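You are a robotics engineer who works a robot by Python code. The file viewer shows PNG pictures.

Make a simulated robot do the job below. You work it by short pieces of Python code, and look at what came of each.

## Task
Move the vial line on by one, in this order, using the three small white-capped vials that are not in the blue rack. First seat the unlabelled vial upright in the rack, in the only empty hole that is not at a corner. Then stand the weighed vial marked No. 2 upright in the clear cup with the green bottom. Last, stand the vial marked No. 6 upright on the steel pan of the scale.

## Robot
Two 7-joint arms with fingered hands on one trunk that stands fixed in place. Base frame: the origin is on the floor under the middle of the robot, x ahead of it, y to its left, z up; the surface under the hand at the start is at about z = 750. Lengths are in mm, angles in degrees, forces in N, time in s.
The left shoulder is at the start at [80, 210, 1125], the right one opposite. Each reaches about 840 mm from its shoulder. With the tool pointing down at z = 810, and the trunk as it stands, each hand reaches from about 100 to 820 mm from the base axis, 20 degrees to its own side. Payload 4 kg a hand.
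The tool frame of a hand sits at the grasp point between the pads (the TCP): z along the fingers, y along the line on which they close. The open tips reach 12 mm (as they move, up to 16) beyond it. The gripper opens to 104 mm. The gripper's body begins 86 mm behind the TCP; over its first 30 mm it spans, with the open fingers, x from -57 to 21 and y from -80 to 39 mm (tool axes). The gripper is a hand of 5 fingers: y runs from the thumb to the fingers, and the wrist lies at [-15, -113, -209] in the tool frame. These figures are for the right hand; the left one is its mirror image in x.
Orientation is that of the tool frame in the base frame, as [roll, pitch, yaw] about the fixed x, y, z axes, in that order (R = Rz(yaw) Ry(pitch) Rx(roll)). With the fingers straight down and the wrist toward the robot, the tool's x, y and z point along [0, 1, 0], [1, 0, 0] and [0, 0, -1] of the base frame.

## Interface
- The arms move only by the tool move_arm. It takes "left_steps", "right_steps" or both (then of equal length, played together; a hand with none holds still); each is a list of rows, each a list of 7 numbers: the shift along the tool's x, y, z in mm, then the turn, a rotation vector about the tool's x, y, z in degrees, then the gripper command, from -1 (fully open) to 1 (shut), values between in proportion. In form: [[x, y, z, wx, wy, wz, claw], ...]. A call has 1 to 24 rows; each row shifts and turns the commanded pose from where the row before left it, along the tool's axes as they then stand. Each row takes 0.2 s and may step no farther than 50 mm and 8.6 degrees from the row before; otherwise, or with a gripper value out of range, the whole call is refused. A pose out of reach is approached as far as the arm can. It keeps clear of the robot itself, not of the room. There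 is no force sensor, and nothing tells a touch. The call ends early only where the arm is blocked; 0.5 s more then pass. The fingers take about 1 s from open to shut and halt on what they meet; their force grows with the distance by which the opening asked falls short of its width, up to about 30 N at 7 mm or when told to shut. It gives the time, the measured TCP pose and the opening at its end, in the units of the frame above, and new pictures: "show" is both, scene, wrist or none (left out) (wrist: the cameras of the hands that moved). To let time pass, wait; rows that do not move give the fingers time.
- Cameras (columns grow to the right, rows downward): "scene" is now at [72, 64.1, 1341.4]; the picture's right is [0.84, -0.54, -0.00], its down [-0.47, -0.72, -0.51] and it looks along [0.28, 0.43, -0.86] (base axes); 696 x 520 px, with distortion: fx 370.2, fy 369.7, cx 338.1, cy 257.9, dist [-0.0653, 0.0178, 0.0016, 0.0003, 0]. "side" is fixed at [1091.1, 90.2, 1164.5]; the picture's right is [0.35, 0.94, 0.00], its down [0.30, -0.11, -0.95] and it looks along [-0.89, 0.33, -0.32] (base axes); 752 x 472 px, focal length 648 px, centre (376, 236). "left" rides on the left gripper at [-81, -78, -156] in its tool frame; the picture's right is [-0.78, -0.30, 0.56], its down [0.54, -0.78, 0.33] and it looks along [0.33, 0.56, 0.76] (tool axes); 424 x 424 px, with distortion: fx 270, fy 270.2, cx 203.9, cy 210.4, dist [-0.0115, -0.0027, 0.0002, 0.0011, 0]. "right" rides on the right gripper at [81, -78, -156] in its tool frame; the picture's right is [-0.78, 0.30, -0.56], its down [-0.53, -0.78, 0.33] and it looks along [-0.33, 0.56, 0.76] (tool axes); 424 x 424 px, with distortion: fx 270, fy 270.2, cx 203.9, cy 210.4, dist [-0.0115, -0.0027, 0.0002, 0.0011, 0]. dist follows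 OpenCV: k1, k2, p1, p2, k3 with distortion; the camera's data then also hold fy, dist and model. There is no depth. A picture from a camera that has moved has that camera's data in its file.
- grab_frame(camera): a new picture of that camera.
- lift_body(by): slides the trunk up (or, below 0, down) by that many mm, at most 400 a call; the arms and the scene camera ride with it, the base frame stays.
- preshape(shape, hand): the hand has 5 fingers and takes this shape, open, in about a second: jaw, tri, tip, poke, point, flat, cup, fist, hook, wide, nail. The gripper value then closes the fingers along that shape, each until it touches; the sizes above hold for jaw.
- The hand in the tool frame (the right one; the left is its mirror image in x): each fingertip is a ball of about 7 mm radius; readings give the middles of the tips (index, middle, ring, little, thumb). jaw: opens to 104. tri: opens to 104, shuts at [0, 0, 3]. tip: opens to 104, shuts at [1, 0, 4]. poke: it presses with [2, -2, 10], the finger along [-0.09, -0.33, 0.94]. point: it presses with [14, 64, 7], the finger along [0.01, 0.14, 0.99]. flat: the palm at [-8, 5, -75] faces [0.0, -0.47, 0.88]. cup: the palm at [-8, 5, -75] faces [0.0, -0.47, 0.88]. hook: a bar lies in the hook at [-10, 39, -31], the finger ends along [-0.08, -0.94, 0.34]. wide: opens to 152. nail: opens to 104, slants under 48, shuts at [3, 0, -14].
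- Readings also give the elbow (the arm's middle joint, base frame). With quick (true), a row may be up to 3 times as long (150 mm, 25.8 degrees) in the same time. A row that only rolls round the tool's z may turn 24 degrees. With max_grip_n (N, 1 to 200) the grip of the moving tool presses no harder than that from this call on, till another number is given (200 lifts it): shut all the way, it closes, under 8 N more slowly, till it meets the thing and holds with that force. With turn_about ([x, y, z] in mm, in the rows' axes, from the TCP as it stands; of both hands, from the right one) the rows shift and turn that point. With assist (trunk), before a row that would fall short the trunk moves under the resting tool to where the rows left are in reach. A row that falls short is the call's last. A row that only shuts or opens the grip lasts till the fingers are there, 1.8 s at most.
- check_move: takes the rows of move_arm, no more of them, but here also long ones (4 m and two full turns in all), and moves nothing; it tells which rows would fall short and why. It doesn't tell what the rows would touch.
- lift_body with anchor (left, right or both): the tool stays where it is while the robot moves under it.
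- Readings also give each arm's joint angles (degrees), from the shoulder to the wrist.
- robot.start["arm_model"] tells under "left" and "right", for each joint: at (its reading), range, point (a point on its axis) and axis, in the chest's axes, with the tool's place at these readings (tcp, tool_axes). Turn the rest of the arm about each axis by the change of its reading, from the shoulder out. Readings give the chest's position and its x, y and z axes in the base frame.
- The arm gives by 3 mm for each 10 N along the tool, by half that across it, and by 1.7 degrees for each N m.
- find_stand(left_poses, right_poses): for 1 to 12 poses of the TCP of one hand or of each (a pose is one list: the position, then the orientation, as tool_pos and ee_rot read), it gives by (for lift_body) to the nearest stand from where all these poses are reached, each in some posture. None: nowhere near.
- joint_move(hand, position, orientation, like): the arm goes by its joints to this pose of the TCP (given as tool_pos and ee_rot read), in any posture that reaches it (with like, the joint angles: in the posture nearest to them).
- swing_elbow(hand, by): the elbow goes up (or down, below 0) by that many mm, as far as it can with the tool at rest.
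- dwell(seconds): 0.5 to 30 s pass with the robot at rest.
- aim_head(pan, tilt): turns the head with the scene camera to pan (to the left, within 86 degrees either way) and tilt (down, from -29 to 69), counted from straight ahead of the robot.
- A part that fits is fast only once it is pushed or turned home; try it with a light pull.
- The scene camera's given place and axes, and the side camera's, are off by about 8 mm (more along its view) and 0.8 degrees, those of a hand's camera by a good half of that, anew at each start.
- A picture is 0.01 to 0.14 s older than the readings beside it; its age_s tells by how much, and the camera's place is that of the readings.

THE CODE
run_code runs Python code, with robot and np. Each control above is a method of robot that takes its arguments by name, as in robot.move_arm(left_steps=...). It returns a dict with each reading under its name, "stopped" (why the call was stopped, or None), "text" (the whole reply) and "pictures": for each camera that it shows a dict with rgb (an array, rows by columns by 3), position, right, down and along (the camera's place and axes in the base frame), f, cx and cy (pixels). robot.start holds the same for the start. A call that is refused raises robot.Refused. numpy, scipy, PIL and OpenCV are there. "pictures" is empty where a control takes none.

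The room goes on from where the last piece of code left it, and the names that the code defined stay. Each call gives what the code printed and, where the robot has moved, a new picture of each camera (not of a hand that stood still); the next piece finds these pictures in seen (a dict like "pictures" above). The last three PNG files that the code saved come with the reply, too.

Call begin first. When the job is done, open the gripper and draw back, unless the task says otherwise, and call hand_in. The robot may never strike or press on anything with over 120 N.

Request:
begin()

```text
The code runs in /workdir/runs/start0.
t: 0.0
left_tool_pos: [311.2, 451.9, 1003.8]
left_ee_rot: [-179.9, 0.1, 90.1]
left_gripper_width: 103.6
left_shape: jaw
left_fingertips: [[-5.7, 57.5, 2.9], [11.1, 58.6, 3.0], [28.2, 60.1, 0.1], [42.3, 56.9, -19.2], [-0.5, -58.8, 1.6]]
left_joint angles: [91.9, 56.5, -30.4, 113.9, 72.2, -115.3, -7.2]
left_elbow: [62.3, 450.8, 943.1]
right_tool_pos: [423.0, 61.8, 1028.7]
right_ee_rot: [-180.0, 0.1, 90.1]
right_gripper_width: 103.7
right_shape: jaw
right_fingertips: [[5.7, 58.8, 3.5], [-10.6, 58.7, 4.2], [-27.4, 58.8, -0.2], [-42.6, 57.0, -18.5], [0.0, -59.8, 2.4]]
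right_joint angles: [-65.4, 61.8, 21.8, 98.8, -53.3, -115.3, 7.6]
right_elbow: [180.0, 27.0, 967.6]
trunk travel left (down, up): [-500.0, 340.0]
chest position: [1.4, 2.0, 1123.9]
chest axes: [[1.0, 0.0004, -0.0016], [-0.0004, 1.0, -0.002], [0.0016, 0.002, 1.0]]
head pan, tilt: [57.0, 59.0]
at 0 s; pictures: scene, right, left, side
```

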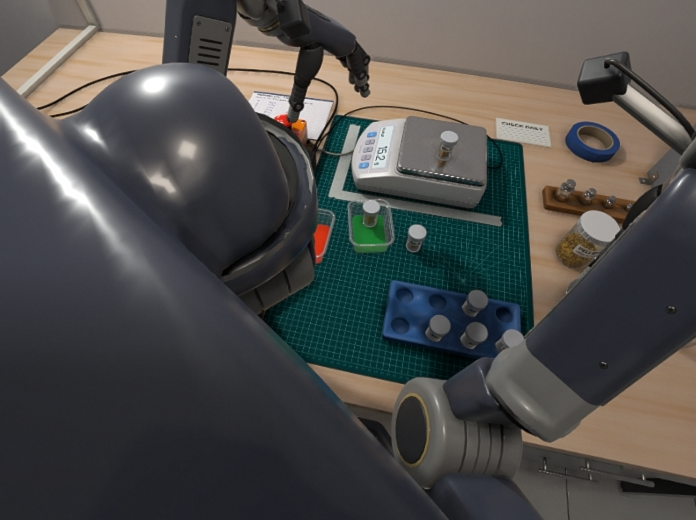

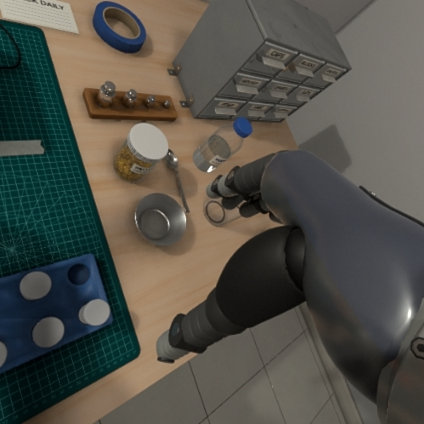

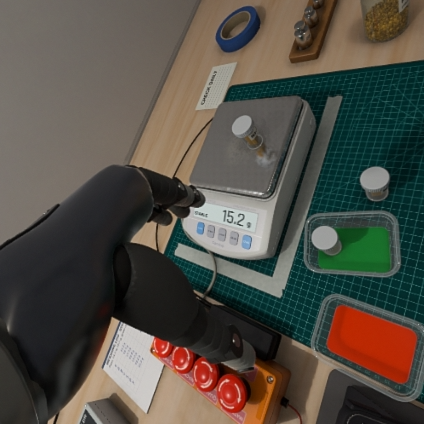

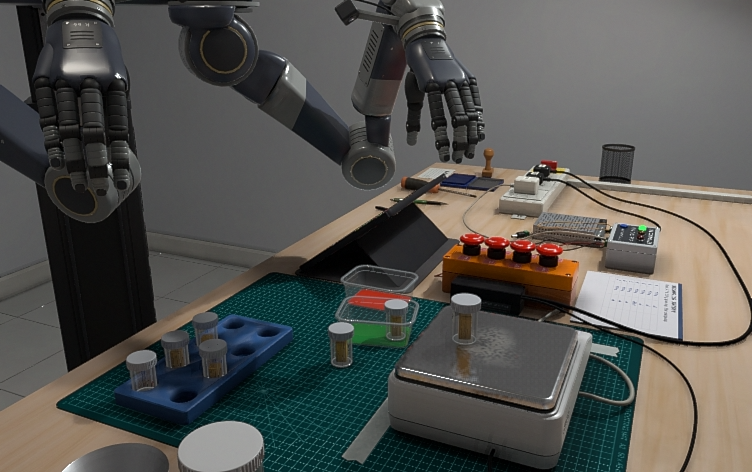

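```python
import numpy as np, cv2
from PIL import Image
print(robot.start.keys())
P=robot.start['pictures']
for k,v in P.items():
    print(k,{a:(b if a!='rgb' else b.shape) for a,b in v.items()})
print(robot.start['arm_model'])
def crop(p,box,s,name):
    im=Image.fromarray(p['rgb']).crop(box)
    im=im.resize((int(im.width*s),int(im.height*s)),Image.BICUBIC); im.save(name)
crop(P['side'],(100,250,600,472),3,'a.png')
crop(P['scene'],(300,100,560,380),4,'b.png')
crop(P['left'],(180,80,424,320),4,'c.png')
```

```text
dict_keys(['stopped', 'text', 't', 'left_tool_pos', 'left_ee_rot', 'left_gripper_width', 'left_shape', 'left_fingertips', 'left_joint angles', 'left_elbow', 'right_tool_pos', 'right_ee_rot', 'right_gripper_width', 'right_shape', 'right_fingertips', 'right_joint angles', 'right_elbow', 'trunk travel left (down, up)', 'chest position', 'chest axes', 'head pan, tilt', 'pictures', 'arm_model'])
scene {'position': array([  72. ,   64.1, 1341.4]), 'right': array([ 8.386e-01, -5.447e-01, -2.000e-04]), 'down': array([-0.4675, -0.7196, -0.5135]), 'along': array([ 0.2795,  0.4307, -0.8581]), 'f': 370.2, 'cx': 338.1, 'cy': 257.9, 'fy': 369.7, 'dist': array([-0.0653,  0.0178,  0.0016,  0.0003,  0.    ]), 'model': 'radial', 'age_s': 0.035, 'rgb': (520, 696, 3)}
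right {'position': array([ 346.1,  143.9, 1183.8]), 'right': array([ 0.2979, -0.7752,  0.5572]), 'down': array([-0.7771, -0.5358, -0.3303]), 'along': array([ 0.5545, -0.3346, -0.7619]), 'f': 270.0, 'cx': 203.9, 'cy': 210.4, 'fy': 270.2, 'dist': array([-0.0115, -0.0027,  0.0002,  0.0011,  0.    ]), 'model': 'radial', 'age_s': 0.033, 'rgb': (424, 424, 3)}
left {'position': array([ 233.7,  370.3, 1158. ]), 'right': array([-0.2968, -0.7759, -0.5567]), 'down': array([-0.7774,  0.5349, -0.331 ]), 'along': array([ 0.5546,  0.3346, -0.7619]), 'f': 270.0, 'cx': 203.9, 'cy': 210.4, 'fy': 270.2, 'dist': array([-0.0115, -0.0027,  0.0002,  0.0011,  0.    ]), 'model': 'radial', 'age_s': 0.034, 'rgb': (424, 424, 3)}
side {'position': array([1091.1,   90.2, 1164.5]), 'right': array([0.3523, 0.9359, 0.    ]), 'down': array([ 0.2984, -0.1123, -0.9478]), 'along': array([-0.8871,  0.3339, -0.3188]), 'f': 648.4, 'cx': 376.0, 'cy': 236.0, 'age_s': 0.035, 'rgb': (472, 752, 3)}
{'left': {'at': [91.9, 56.47, -30.4, 113.94, 72.24, -115.28, -7.19], 'range': [[-107.0, 107.0], [-66.0, 124.0], [-147.0, 147.0], [2.0, 147.0], [-164.0, 164.0], [-115.0, 115.0], [-172.0, 172.0]], 'point': [[78.1, 207.6, 70.6], [78.2, 207.7, 0.6], [75.8, 282.8, -48.9], [60.4, 448.2, -179.0], [100.9, 439.6, -90.1], [194.3, 462.2, 89.9], [236.5, 462.3, 34.0]], 'axis': [[-0.0016, -0.002, 1.0], [0.9994, 0.0332, 0.0016], [0.0268, -0.8342, 0.5508], [0.8719, -0.25, -0.421], [-0.4577, -0.1107, -0.8822], [0.1003, -0.9923, 0.0725], [-0.6034, -0.0028, 0.7975]], 'slides': [False, False, False, False, False, False, False], 'tcp': [308.1, 447.9, -119.2], 'tool_axes': [[-0.0006, 1.0, 0.003], [1.0, 0.0006, 0.002], [0.002, 0.003, -1.0]]}, 'right': {'at': [-65.38, 61.81, 21.81, 98.8, -53.32, -115.28, 7.55], 'range': [[-107.0, 107.0], [-66.0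, 124.0], [-147.0, 147.0], [2.0, 147.0], [-164.0, 164.0], [-115.0, 115.0], [-172.0, 172.0]], 'point': [[78.1, -212.4, 69.8], [78.2, -212.3, -0.2], [111.4, -140.1, -42.5], [178.2, 23.6, -157.7], [213.2, 18.2, -66.2], [306.4, 42.0, 113.7], [348.7, 42.2, 57.9]], 'axis': [[0.0016, 0.002, -1.0], [0.9091, -0.4166, 0.0006], [0.3679, 0.8022, -0.4702], [0.7714, -0.5457, -0.3274], [0.4568, 0.1167, 0.8819], [0.1055, -0.9915, 0.0766], [0.6036, 0.0026, -0.7973]], 'slides': [False, False, False, False, False, False, False], 'tcp': [420.3, 57.6, -95.2], 'tool_axes': [[-0.0007, 1.0, 0.0028], [1.0, 0.0006, 0.0022], [0.0022, 0.0028, -1.0]]}}
at 0 s; pictures: a.png, b.png, c.png
```

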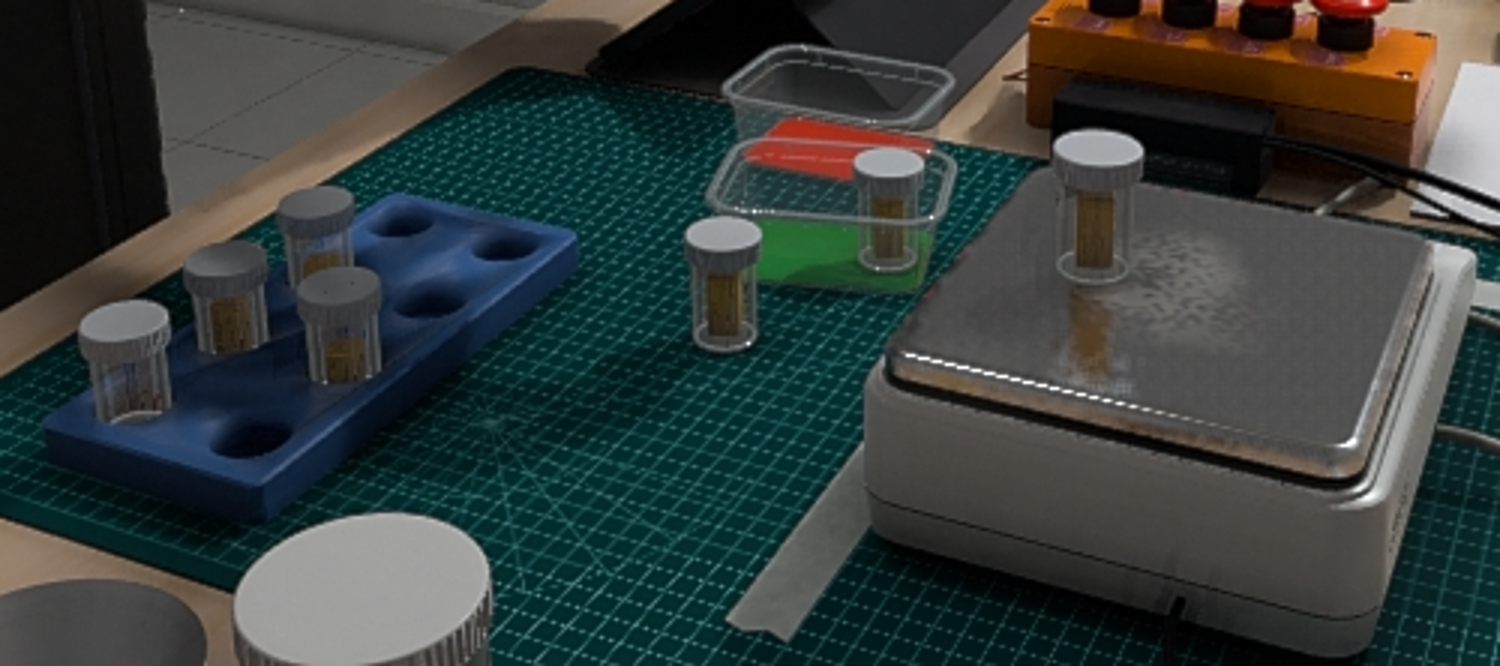

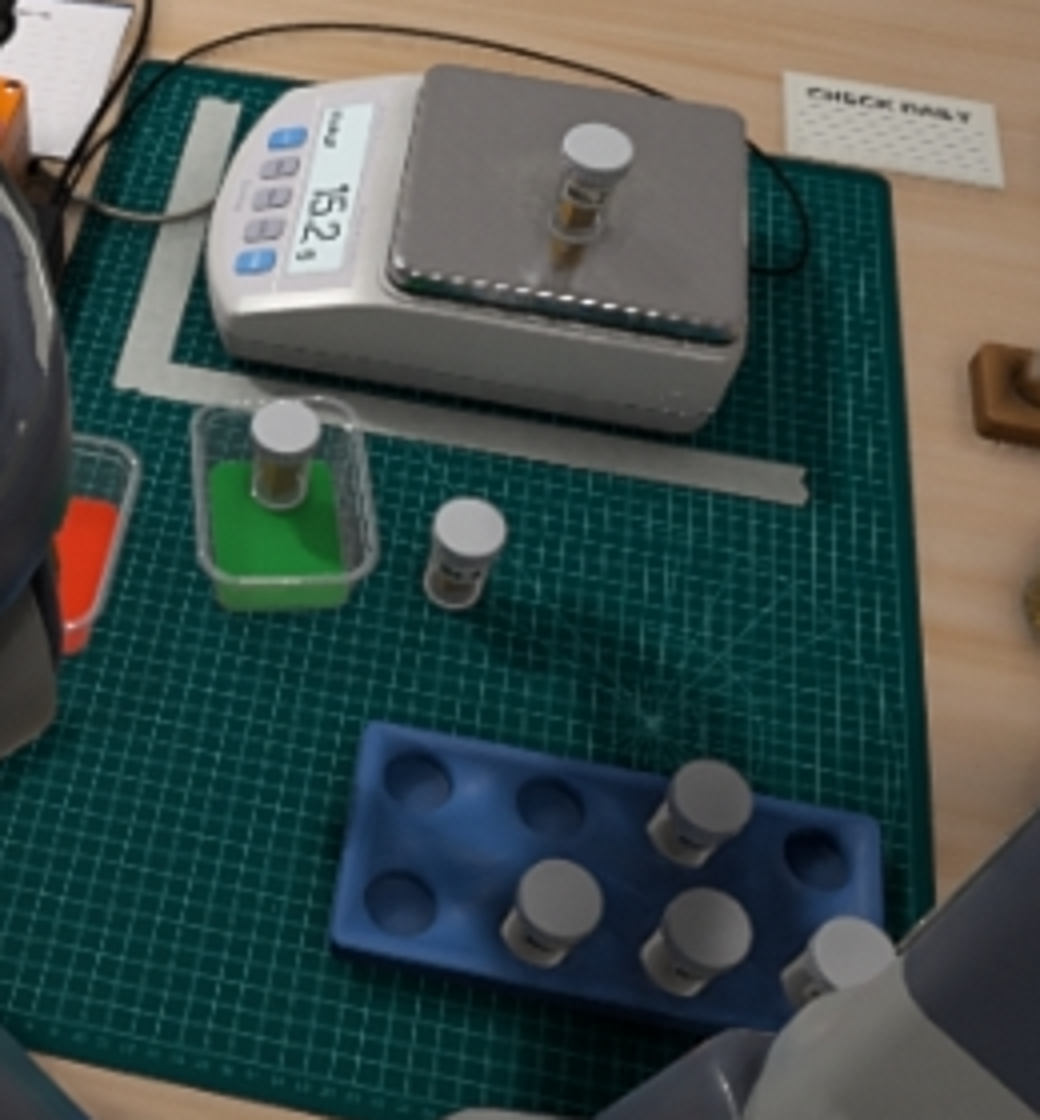

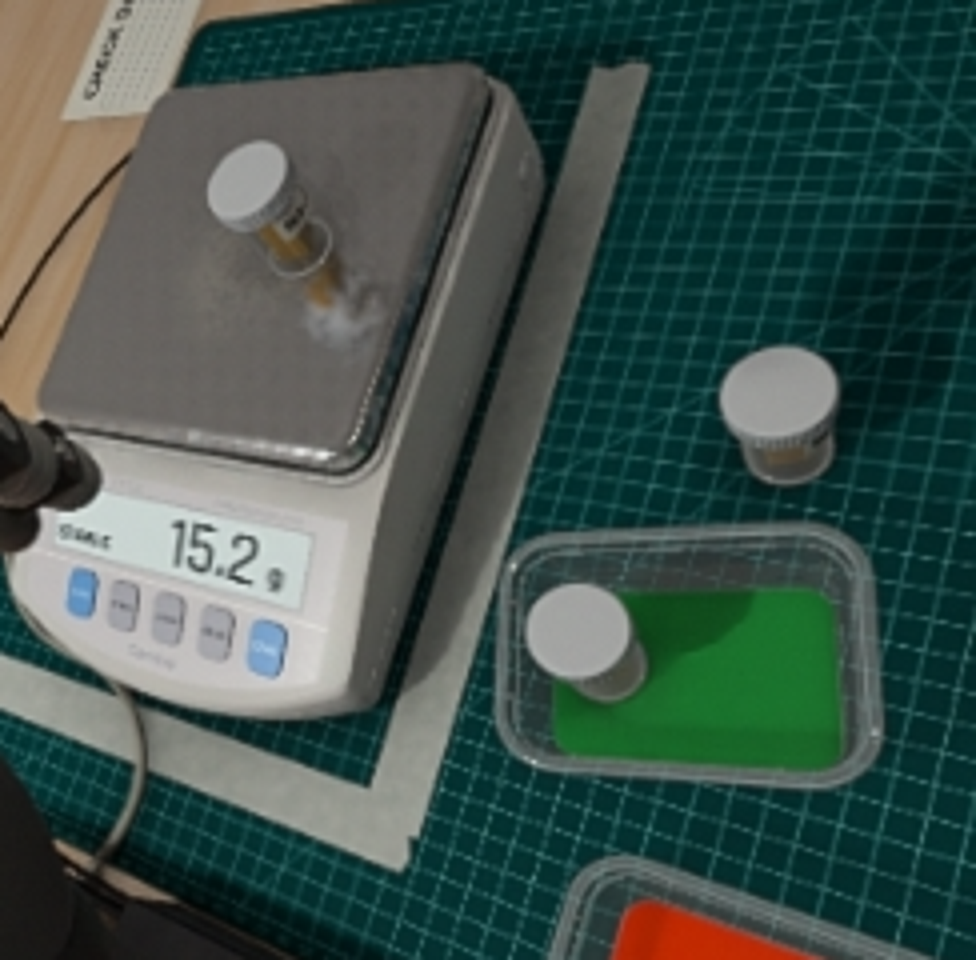

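```python
from scipy.spatial.transform import Rotation as Rot
np.set_printoptions(precision=1,suppress=True,linewidth=150)
def Kd(p):
    K=np.array([[p['f'],0,p['cx']],[0,p.get('fy',p['f']),p['cy']],[0,0,1.]])
    return K,np.array(p.get('dist',np.zeros(5)),float)
def Rc(p):
    R=np.array([p['right'],p['down'],p['along']],float).T
    u,s,vt=np.linalg.svd(R); return u@vt
def ray(p,uv):
    K,d=Kd(p)
    x=cv2.undistortPoints(np.array([[uv]],float),K,d)[0,0]
    v=Rc(p)@np.array([x[0],x[1],1]); return np.array(p['position'],float),v/np.linalg.norm(v)
def proj(p,X):
    K,d=Kd(p); X=np.atleast_2d(np.array(X,float))
    Xc=(X-p['position'])@Rc(p)
    return cv2.projectPoints(Xc,np.zeros(3),np.zeros(3),K,d)[0][:,0,:]
def onz(p,uv,z):
    o,v=ray(p,uv); return o+v*(z-o[2])/v[2]
def tri(obs):
    A=np.zeros((3,3));b=np.zeros(3)
    for p,uv in obs:
        o,v=ray(p,uv); M=np.eye(3)-np.outer(v,v); A+=M;b+=M@o
    X=np.linalg.solve(A,b)
    return X,[ (proj(p,X)[0]-np.array(uv)) for p,uv in obs]
S,D,L,R_=P['scene'],P['side'],P['left'],P['right']
h=-0.5
def o(x,y): return (x+h,y+h)
print('scale',tri([(S,o(449.25,137)),(D,o(466,299.3)),(L,o(242,125.75))]))
print('cup',tri([(S,o(371.25,206.25)),(D,o(396.3,304.3)),(L,o(324.5,238))]))
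print('mat',tri([(S,o(417.25,231.5)),(D,o(341,328)),(L,o(374.75,178))]))
print('scale bot',tri([(S,o(300+576/4,100+218/4)),(D,o(100+1093/3,250+268/3)),(L,o(180+298/4,80+245/4))]))
print('mat bot',tri([(S,o(300+452/4,100+585/4)),(D,o(100+724/3,250+338/3)),(L,o(180+788/4,80+450/4))]))
print('cup bot',tri([(S,o(300+279/4,100+486/4)),(D,o(100+886/3,250+260/3)),(L,o(180+605/4,80+665/4))]))
print('hole target',tri([(S,o(300+550/4,100+808/4)),(D,o(100+432/3,250+303/3))]))
print('hole c1',tri([(S,o(300+417/4,100+780/4)),(D,o(100+506/3,250+247/3))]))
print('hole c2',tri([(S,o(300+401/4,100+903/4)),(D,o(100+402/3,250+223/3))]))
print('hole c3',tri([(S,o(300+816/4,100+858/4)),(D,o(100+252/3,250+440/3)),(R_,(79,274))]))
print('rack v1',tri([(S,o(300+711/4,100+797/4)),(D,o(100+339/3,250+286/3)),(R_,(35,285))]))
print('rack v2',tri([(S,o(300+707/4,100+927/4)),(D,o(100+225/3,250+260/3)),(R_,(48,331))]))
print('rack v3',tri([(S,o(300+559/4,100+898/4)),(D,o(100+316/3,250+204/3))]))
```

```text
scale (array([529.4, 398.8, 879.7]), [array([-0.5,  2.7]), array([-4.3,  0.6]), array([-6.1, -0.6])])
cup (array([355.7, 391.2, 803.2]), [array([-0.2,  2.6]), array([-2.9, -1.1]), array([-6.6, -0.7])])
mat (array([392. , 302.1, 801.3]), [array([-0.5,  2.4]), array([-3. , -1.6]), array([-6.9, -0.2])])
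scale bot (array([531.7, 398.8, 834.4]), [array([-0.2,  3. ]), array([-3.4, -0.4]), array([-5.5, -0.4])])
mat bot (array([392.7, 301.8, 752.9]), [array([-0.5,  2.2]), array([-2.7, -1.5]), array([-5.9, -0.4])])
cup bot (array([356.4, 390.9, 755.6]), [array([-0.1,  2.5]), array([-2.2, -1.3]), array([-5.6, -0.8])])
hole target (array([352.4, 189.4, 768.1]), [array([-0.3, -0.5]), array([-0.7,  0.3])])
hole c1 (array([312.9, 229.7, 768.4]), [array([-0., -0.]), array([-0.,  0.])])
hole c2 (array([273.2, 189.8, 768.6]), [array([-0.1, -0.2]), array([-0.3,  0.1])])
hole c3 (array([432.9, 108.5, 767.9]), [array([ 0.9, -0.1]), array([-1.8,  0.4]), array([-2.3, -0.2])])
rack v1 (array([393.1, 148. , 804. ]), [array([0.6, 0.1]), array([-1.6,  0.4]), array([-2.3, -0.5])])
rack v2 (array([354.5, 108.5, 803.7]), [array([1.2, 0. ]), array([-1.4,  0.4]), array([-3. ,  0.2])])
rack v3 (array([313.3, 150.1, 803.1]), [array([-0. , -0.1]), array([-0.1,  0. ])])
at 0 s; pictures: none, as the robot has not moved
```

```python
state={'r':robot.start}
grip={'left':-1.0,'right':-1.0}
def RR(e): return Rot.from_euler('xyz',e,degrees=True).as_matrix()
def EE(R): return Rot.from_matrix(R).as_euler('xyz',degrees=True)
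def pose(hand):
    r=state['r']; return np.array(r[hand+'_tool_pos'],float),RR(r[hand+'_ee_rot'])
def upd(r):
    state['r']=r
    if r.get('stopped'): print('STOPPED',r['stopped'])
    return r
def rows_to(p0,R0,p1,R1,g,step=40,astep=7.5,n=None):
    rv=Rot.from_matrix(R0.T@R1).as_rotvec()
    if n is None: n=int(max(1,np.ceil(np.linalg.norm(p1-p0)/step),np.ceil(np.degrees(np.linalg.norm(rv))/astep)))
    rows=[];R=R0.copy();d=(p1-p0)/n
    for i in range(n):
        rows.append([float(a) for a in list(R.T@d)+list(np.degrees(rv/n))+[g]])
        R=R@Rot.from_rotvec(rv/n).as_matrix()
    return rows
def status(hand):
    r=state['r']
    print('t',r['t'],hand,r[hand+'_tool_pos'],r[hand+'_ee_rot'],'w',r[hand+'_gripper_width'],'q',r[hand+'_joint angles'],'elb',r[hand+'_elbow'],'chest z',r['chest position'][2])
def goto(hand,p=None,R=None,g=None,step=40,astep=7.5,show='none',verbose=True,**kw):
    p0,R0=pose(hand)
    p=p0 if p is None else np.array(p,float); R=R0 if R is None else R
    if g is not None: grip[hand]=g
    rows=rows_to(p0,R0,p,R,grip[hand],step,astep)
    while rows:
        c,rows=rows[:24],rows[24:]
        r=upd(robot.move_arm(**{hand+'_steps':c},show=show if not rows else 'none',**kw))
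        if r['stopped']: break
    if verbose: status(hand)
    return r
def chk(hand,p,R):
    p0,R0=pose(hand)
    rows=rows_to(p0,R0,np.array(p,float),R,grip[hand],50,8.5)
    r=robot.check_move(**{hand+'_steps':rows}); print(r['text'])
def DOWN(yaw=0): return RR([180,0,90+yaw])
# sizes
for nm,pts,z in [('hole',[(300+516/4,100+808/4),(300+584/4,100+808/4)],768),('cap mat',[(300+433/4,100+526/4),(300+506/4,100+526/4)],803)]:
    a,b=[onz(S,q,z) for q in pts]; print(nm,np.linalg.norm(a-b))
chk('right',[380,-200,1030],DOWN(0))
r=goto('right',[380,-200,1030],DOWN(0))
r=upd(robot.preshape(shape='tri',hand='left')); print(r['text'])
for g in [-0.5,0,0.3,0.5,0.7,1.0]:
    r=upd(robot.move_arm(left_steps=[[0,0,0,0,0,0,g]],show='none'))
    print(g,r['left_gripper_width'],r['left_fingertips'])
r=upd(robot.move_arm(left_steps=[[0,0,0,0,0,0,0.4]],show='none'));grip['left']=0.4
```

```text
hole 29.016598519435938
cap mat 32.621126995762154
every row is in reach
right fingertips at the last pose, as now bent (base frame): [[437.0, -195.0, 1027.0], [438.0, -212.0, 1026.0], [438.0, -229.0, 1029.0], [436.0, -244.0, 1048.0], [320.0, -201.0, 1028.0]]
t 2.5 right [378.8, -200.5, 1030.5] [-180.0, 0.2, 90.1] w 103.6 q [-61.7, 95.8, 56.9, 129.7, -81.2, -97.7, -65.7] elb [206.4, 61.7, 1143.9] chest z 1121.6
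t: 3.4
left_tool_pos: [311.7, 451.5, 1002.9]
left_ee_rot: [-179.9, 0.1, 90.1]
left_gripper_width: 102.1
left_shape: tri
left_fingertips: [[-8.3, 58.2, 3.0], [8.7, 59.5, 4.3], [24.3, -8.5, -51.0], [36.4, -9.2, -55.8], [-0.5, -58.8, 1.6]]
left_joint angles: [91.8, 57.1, -30.2, 113.7, 72.7, -115.4, -6.8]
left_elbow: [61.4, 452.1, 945.6]
right_tool_pos: [378.7, -200.3, 1030.6]
right_ee_rot: [-180.0, 0.1, 90.1]
right_gripper_width: 103.6
right_shape: jaw
right_fingertips: [[5.7, 58.8, 3.5], [-10.6, 58.7, 4.2], [-27.4, 58.8, -0.2], [-42.6, 57.0, -18.5], [0.0, -59.8, 2.4]]
right_joint angles: [-61.7, 95.8, 56.9, 129.7, -81.2, -97.7, -65.7]
right_elbow: [206.4, 61.7, 1143.9]
trunk travel left (down, up): [-500.0, 340.0]
chest position: [1.5, 2.1, 1121.6]
chest axes: [[1.0, 0.0, -0.0015], [0.0, 1.0, -0.0016], [0.0015, 0.0016, 1.0]]
head pan, tilt: [57.0, 59.0]
-0.5 77.6 [[-8.8, 45.7, 4.6], [9.1, 45.9, 3.7], [24.5, -7.3, -54.9], [35.9, -7.2, -62.5], [0.8, -46.5, 3.4]]
0 50.8 [[-8.6, 32.9, 4.6], [9.1, 32.7, 4.1], [24.5, -7.3, -54.9], [37.1, -8.1, -62.2], [-0.8, -34.2, 3.0]]
0.3 33.6 [[-8.5, 24.1, 4.4], [8.6, 24.8, 4.0], [24.5, -7.3, -54.9], [36.6, -8.0, -61.1], [-0.1, -24.6, 2.9]]
0.5 22.5 [[-9.0, 18.7, 4.1], [9.0, 18.7, 3.9], [25.3, -6.5, -56.6], [37.2, -8.3, -62.1], [0.2, -18.6, 3.1]]
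0.7 15.7 [[-8.8, 15.2, 3.3], [9.4, 14.6, 4.3], [25.3, -6.5, -56.6], [36.7, -8.4, -62.3], [-0.1, -15.3, 3.1]]
1.0 0.0 [[-8.4, 4.0, 3.9], [8.6, 5.0, 3.2], [25.3, -6.5, -56.6], [35.6, -7.9, -62.1], [0.7, -2.8, 3.4]]
at 12 s; pictures: scene, right, left, side
```

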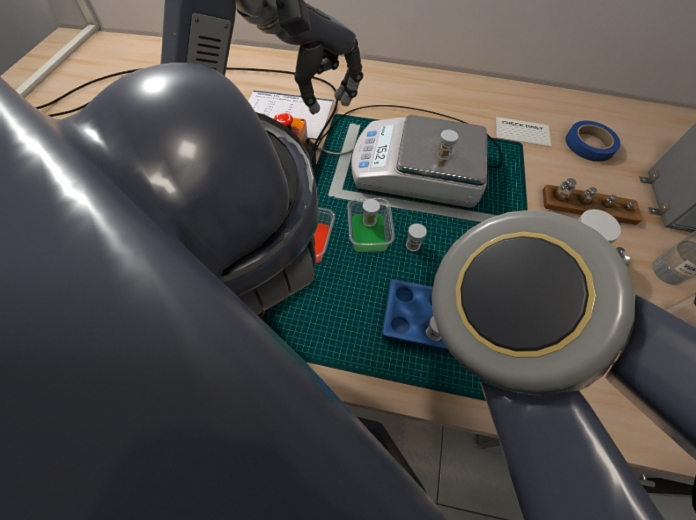

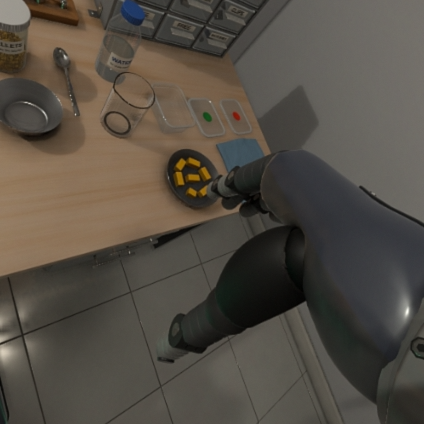

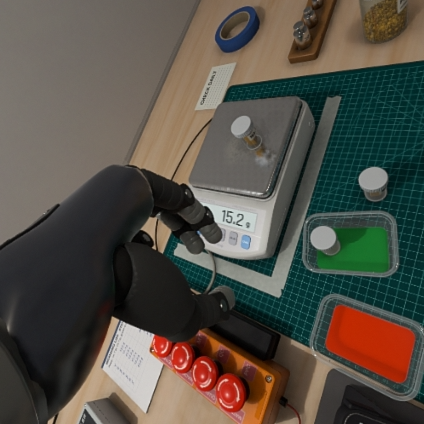

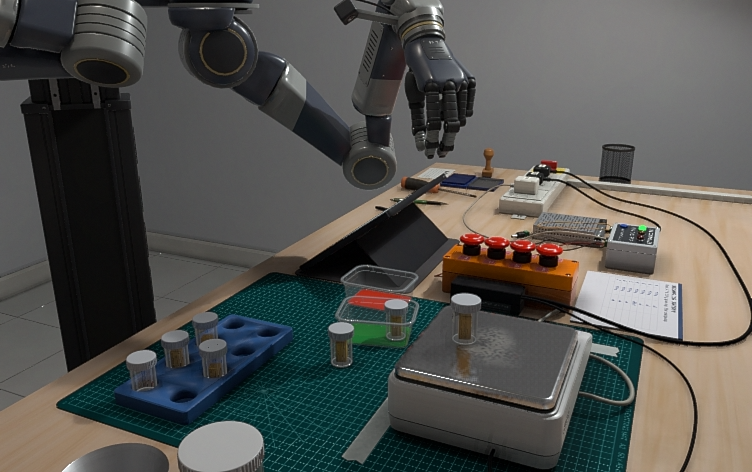

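```python
try:
    r=upd(robot.joint_move(hand='right',position=[300,-380,1030],orientation=[180,0,90],like=[70,56,-30,114,72,-113,-7]))
    status('right');status('left')
except robot.Refused as e: print(e)
```

```text
it found no way there; nothing moved
at 12 s; pictures: scene, side
```

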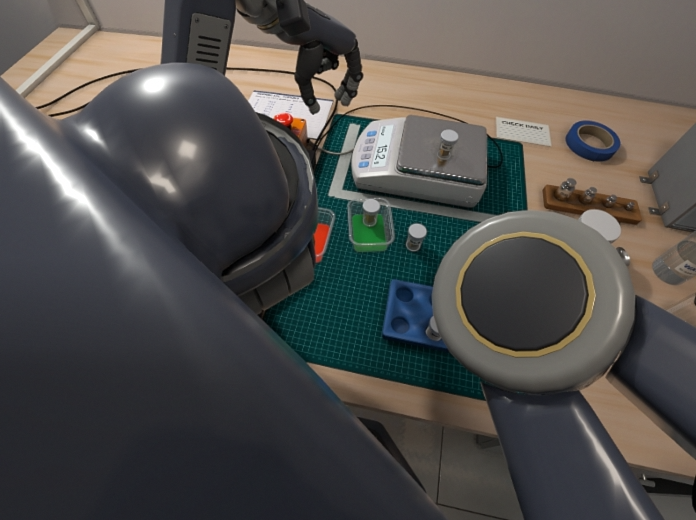

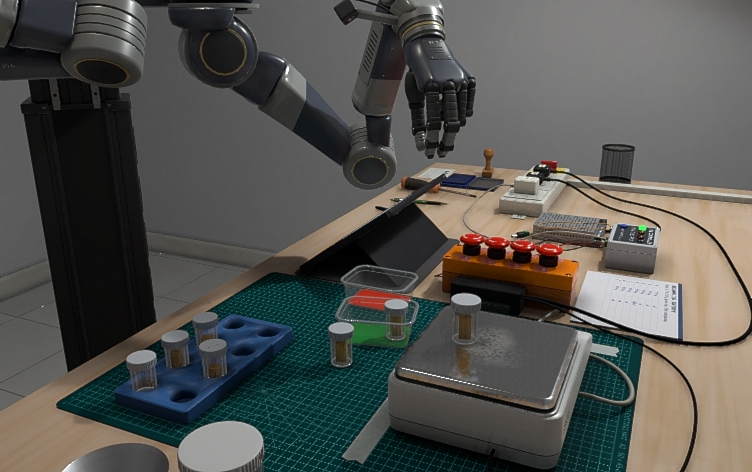

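```python
AM=robot.start['arm_model']
def fk(hand,q,chest=None):
    m=AM[hand]
    T=np.eye(4);pts=[]
    for i in range(7):
        a=np.array(m['axis'][i]);a=a/np.linalg.norm(a);p=np.array(m['point'][i])
        pts.append(T[:3,:3]@p+T[:3,3])
        R=Rot.from_rotvec(a*np.radians(q[i]-m['at'][i])).as_matrix()
        Ti=np.eye(4);Ti[:3,:3]=R;Ti[:3,3]=p-R@p
        T=T@Ti
    tcp=T[:3,:3]@np.array(m['tcp'])+T[:3,3]
    Rt=T[:3,:3]@np.array(m['tool_axes']).T
    c=np.array(state['r']['chest position']) if chest is None else np.array(chest)
    return tcp+c,Rt,np.array(pts)+c
for hd in ['left','right']:
    t,Rt,pts=fk(hd,state['r'][hd+'_joint angles']); print(t,EE(Rt));print(pts)
for p,R in [([450,-450,1030],DOWN(0)),([550,-450,1030],DOWN(0)),([450,-500,1050],DOWN(-45)),([500,-400,1080],RR([0,-30,0])@DOWN(0))]:
    chk('right',p,R)
```

```text
[ 308.9  449.  1005.2] [179.9  -0.   90.1]
[[  79.6  209.7 1192.2]
 [  79.7  209.8 1122.2]
 [  77.4  285.4 1073.4]
 [  62.4  452.   944.8]
 [ 102.5  442.6 1033.8]
 [ 195.2  463.8 1214.3]
 [ 237.4  463.8 1158.4]]
[ 377.8 -202.1 1029.6] [180.  -0.  90.]
[[  79.6 -210.3 1191.4]
 [  79.7 -210.2 1121.4]
 [ 122.2 -131.4 1130.8]
 [ 206.9   61.6 1141.7]
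 [ 214.2  -33.  1166.9]
 [ 264.3 -217.2 1238.7]
 [ 306.5 -217.2 1182.9]]
every row is in reach
right fingertips at the last pose, as now bent (base frame): [[508.0, -445.0, 1025.0], [509.0, -462.0, 1024.0], [509.0, -479.0, 1028.0], [507.0, -494.0, 1047.0], [391.0, -451.0, 1026.0]]
every row is in reach
right fingertips at the last pose, as now bent (base frame): [[608.0, -445.0, 1025.0], [609.0, -462.0, 1024.0], [609.0, -479.0, 1028.0], [607.0, -494.0, 1047.0], [491.0, -451.0, 1026.0]]
every row is in reach
right fingertips at the last pose, as now bent (base frame): [[495.0, -538.0, 1045.0], [484.0, -551.0, 1044.0], [472.0, -563.0, 1048.0], [460.0, -572.0, 1067.0], [408.0, -459.0, 1046.0]]
every row is in reach
right fingertips at the last pose, as now bent (base frame): [[552.0, -396.0, 1105.0], [553.0, -413.0, 1104.0], [551.0, -430.0, 1108.0], [540.0, -445.0, 1123.0], [450.0, -401.0, 1047.0]]
at 12 s; pictures: scene, side
```

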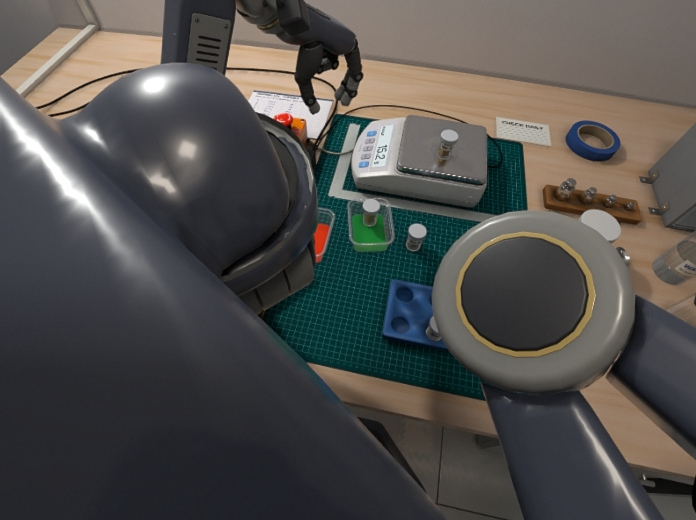

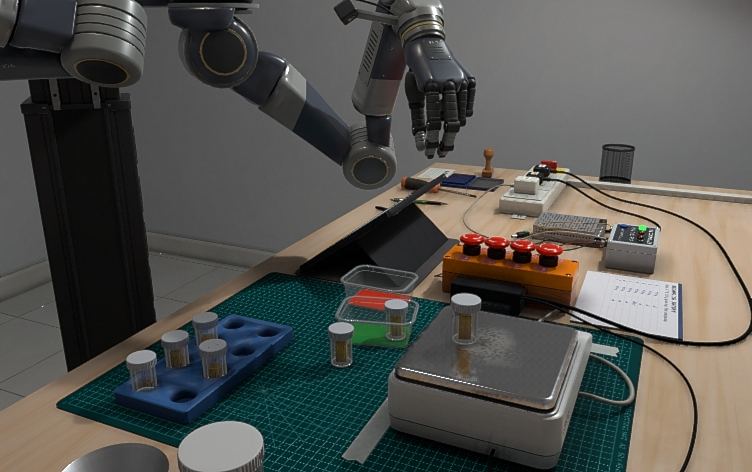

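```python
pr=robot.grab_frame(camera='right')['pictures']['right']
crop(pr,(0,0,424,424),2,'a.png')
for uv in [(270,230),(290,290),(340,390)]: print(onz(pr,uv,0),onz(R_,uv,0))
for uv in [(270,155),(225,45),(0,275),(230,220)]: print(onz(pr,uv,750))
```

```text
[ 1342.9 -1145.9     0. ] [1386.9 -882.6    0. ]
[ 1032.3 -1405.4     0. ] [ 1076.2 -1141.5     0. ]
[  614.9 -1958.2     0. ] [  658.8 -1693.      0. ]
[ 915.8 -442.2  750. ]
[1192.6 -174.1  750. ]
[350.1 -75.2 750. ]
[ 638.2 -378.2  750. ]
at 12 s; pictures: a.png
```

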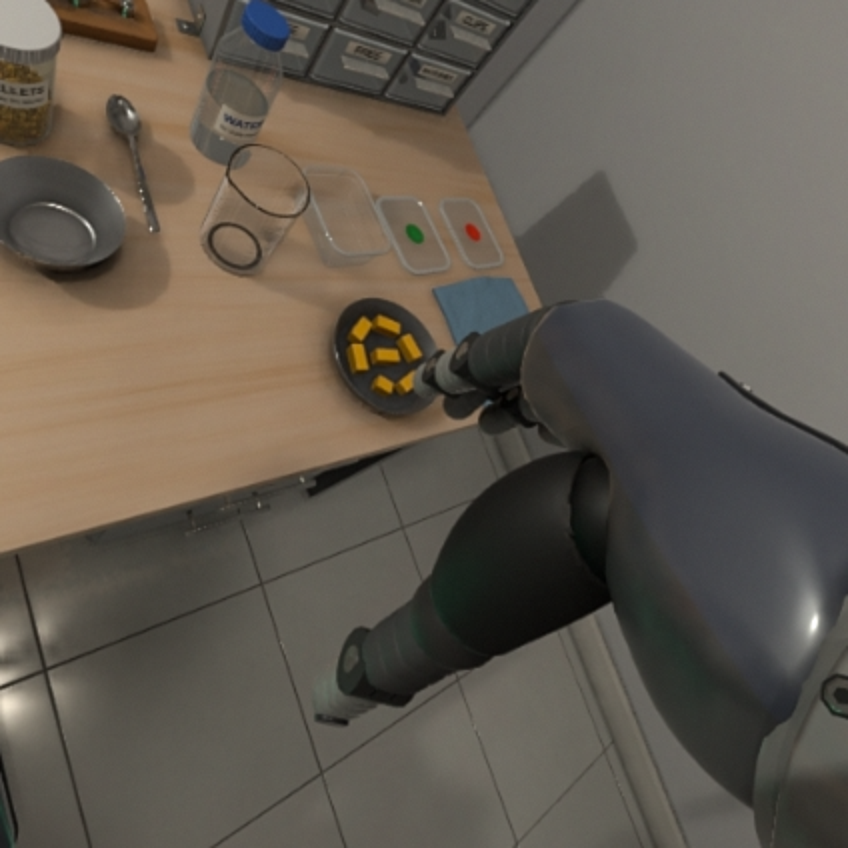

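```python
r=goto('right',[430,-540,1050],RR([0,0,-30])@RR([0,-20,0])@DOWN(0))
status('left')
r=upd(robot.aim_head(pan=35,tilt=55))
```

```text
t 14.0 right [430.7, -545.4, 1047.8] [160.5, -0.2, 59.9] w 103.6 q [-0.6, 104.5, 83.2, 105.7, -50.2, -80.1, -80.1] elb [370.5, -191.0, 1198.6] chest z 1127.2
t 14.0 left [309.5, 448.3, 1004.0] [-179.9, 0.0, 90.1] w 31.7 q [92.6, 56.0, -30.9, 114.2, 72.4, -115.0, -7.4] elb [60.7, 452.8, 944.7] chest z 1127.2
at 15 s; pictures: scene, right, side
```

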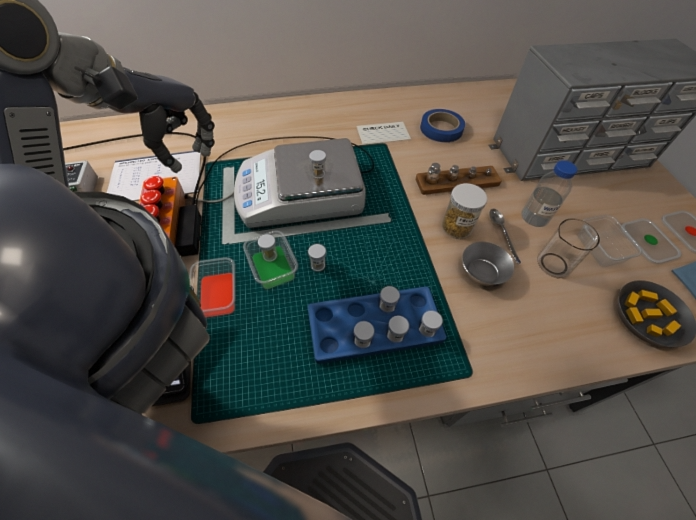

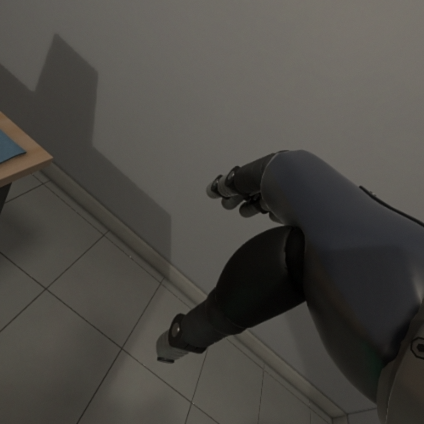

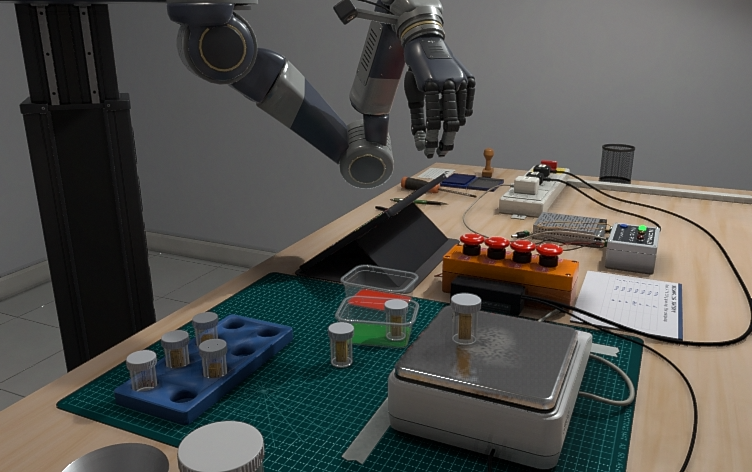

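```python
r=upd(robot.lift_body(by=180,anchor='left')); status('left'); status('right')
views=[]
def snap(tag=''):
    r=upd(robot.grab_frame(camera='left')) if False else robot.grab_frame(camera='left')
    p=r['pictures']['left']; p=dict(p); p['tcp'],p['Rt']=pose('left'); p['tag']=tag
    views.append(p); return p
r=goto('left',[356,391,920],DOWN(0),g=-0.2)
p=snap('a'); crop(p,(0,0,424,424),2.5,'a.png')
print(robot.grab_frame(camera='left')['text'])
```

```text
t 18.4 left [309.9, 448.4, 1003.7] [-179.9, 0.1, 90.1] w 31.7 q [106.1, 20.8, -47.4, 113.8, 46.5, -99.3, -37.7] elb [40.0, 297.2, 1020.3] chest z 1305.4
t 18.4 right [431.8, -543.8, 1227.2] [160.3, -0.1, 60.0] w 103.6 q [-0.8, 104.9, 82.9, 105.8, -50.6, -80.0, -80.1] elb [370.6, -184.9, 1380.8] chest z 1305.4
t 20.2 left [354.6, 393.9, 918.7] [179.9, -0.2, 90.0] w 61.4 q [98.1, 0.2, -47.2, 110.5, 28.1, -85.5, -46.9] elb [65.4, 196.0, 1002.8] chest z 1305.9
taken
at 20 s; pictures: scene, right, left, side, a.png
```

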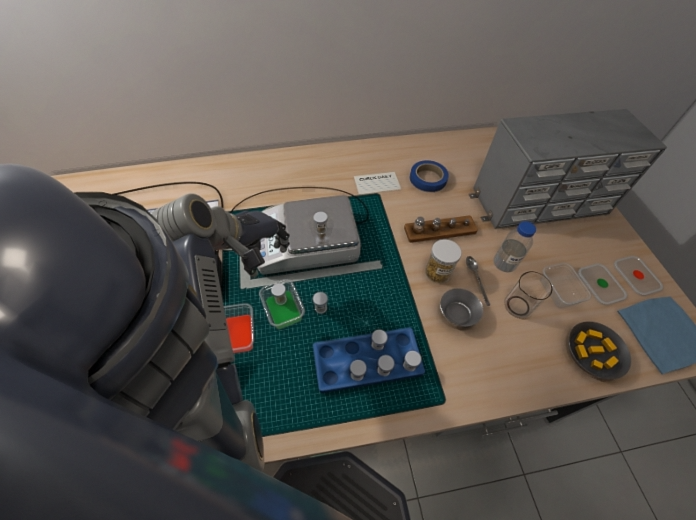

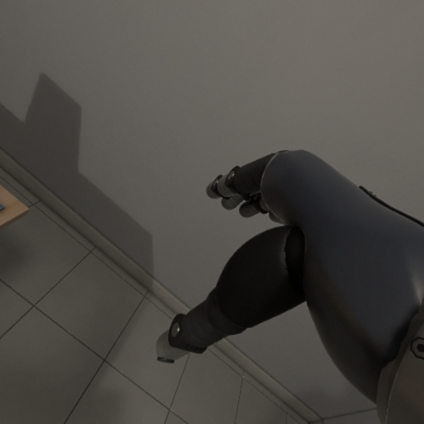

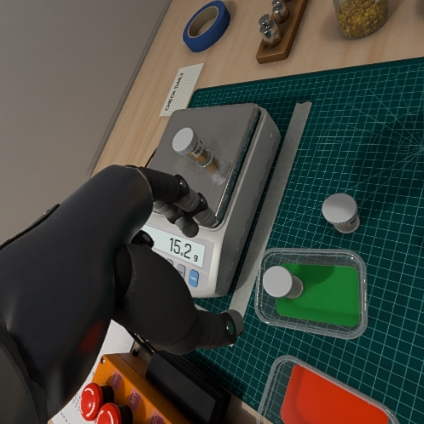

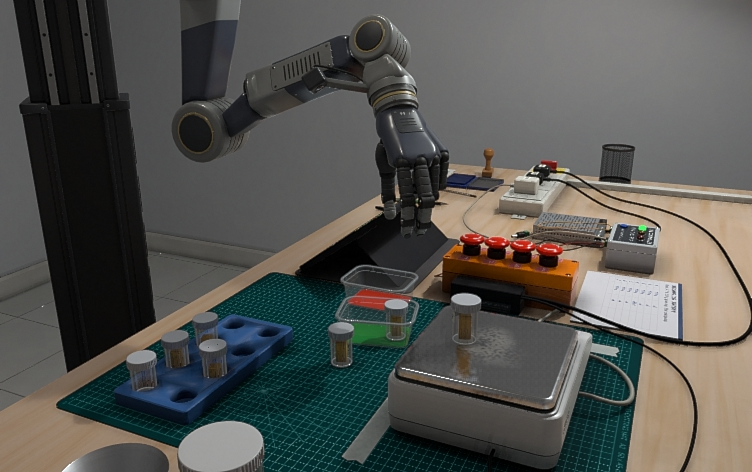

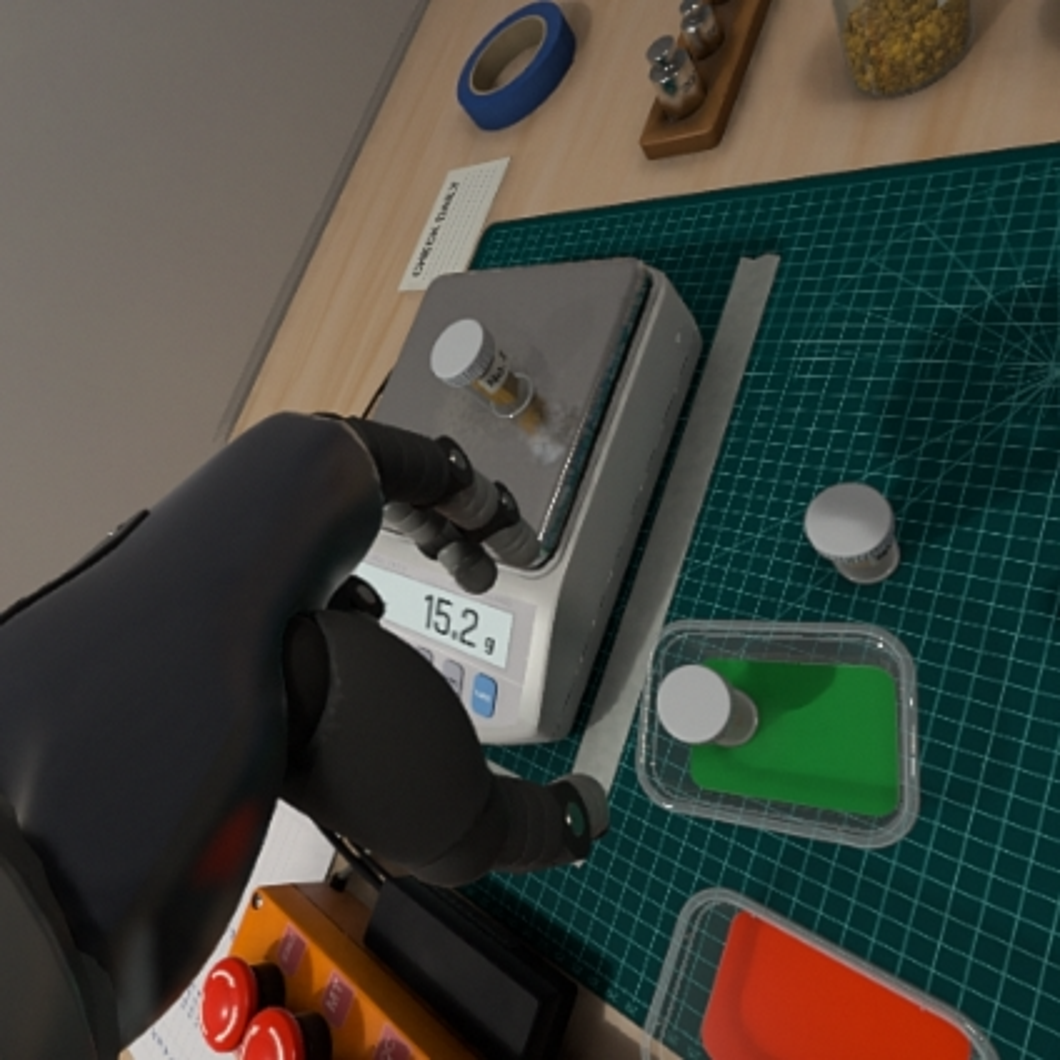

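```python
def sheet(ps,name,s=1.5,cols=3):
    ims=[cv2.resize(p['rgb'],None,fx=s,fy=s,interpolation=cv2.INTER_CUBIC) for p in ps]
    while len(ims)%cols: ims.append(np.zeros_like(ims[0]))
    Image.fromarray(np.vstack([np.hstack(ims[i:i+cols]) for i in range(0,len(ims),cols)])).save(name)
for p_,R in [([380,380,900],DOWN(30)),([370,300,890],DOWN(30)),([352,220,880],DOWN(0)),([370,250,900],DOWN(-35)),([380,350,890],DOWN(-45)),([400,350,900],RR([0,0,0])@RR([0,-25,0])@DOWN(0))]:
    r=goto('left',p_,R)
    if r['stopped']: break
    snap()
sheet(views[1:],'a.png')
```

```text
t 21.6 left [383.0, 379.1, 903.3] [180.0, 0.0, 119.8] w 61.4 q [86.1, -9.4, -47.7, 112.4, 0.0, -69.5, -11.4] elb [60.6, 146.5, 1010.8] chest z 1304.9
t 22.8 left [368.6, 301.3, 888.9] [180.0, -0.1, 120.2] w 61.4 q [78.5, -27.2, -45.3, 117.0, -13.0, -60.1, -10.0] elb [37.1, 65.6, 1045.9] chest z 1304.9
t 24.5 left [355.2, 219.4, 877.6] [179.7, 0.1, 89.9] w 61.4 q [66.7, -32.9, -35.5, 119.0, 5.8, -61.9, -42.1] elb [0.2, 54.4, 1060.6] chest z 1304.8
t 25.9 left [368.0, 249.1, 902.7] [-179.6, 0.2, 55.0] w 61.4 q [63.1, -6.1, -30.6, 111.9, 30.6, -91.4, -63.1] elb [49.4, 170.5, 1010.2] chest z 1304.8
t 27.1 left [380.9, 353.0, 889.3] [179.6, 0.2, 45.0] w 61.4 q [69.5, 12.8, -27.9, 92.3, 44.0, -98.2, -78.2] elb [88.9, 258.3, 1008.4] chest z 1304.4
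t 29.0 left [401.3, 348.3, 899.8] [155.2, -0.2, 90.3] w 61.4 q [76.4, -17.2, -19.2, 106.2, 52.2, -61.8, -73.8] elb [45.4, 110.3, 1021.1] chest z 1304.4
at 29 s; pictures: scene, left, side, a.png
```

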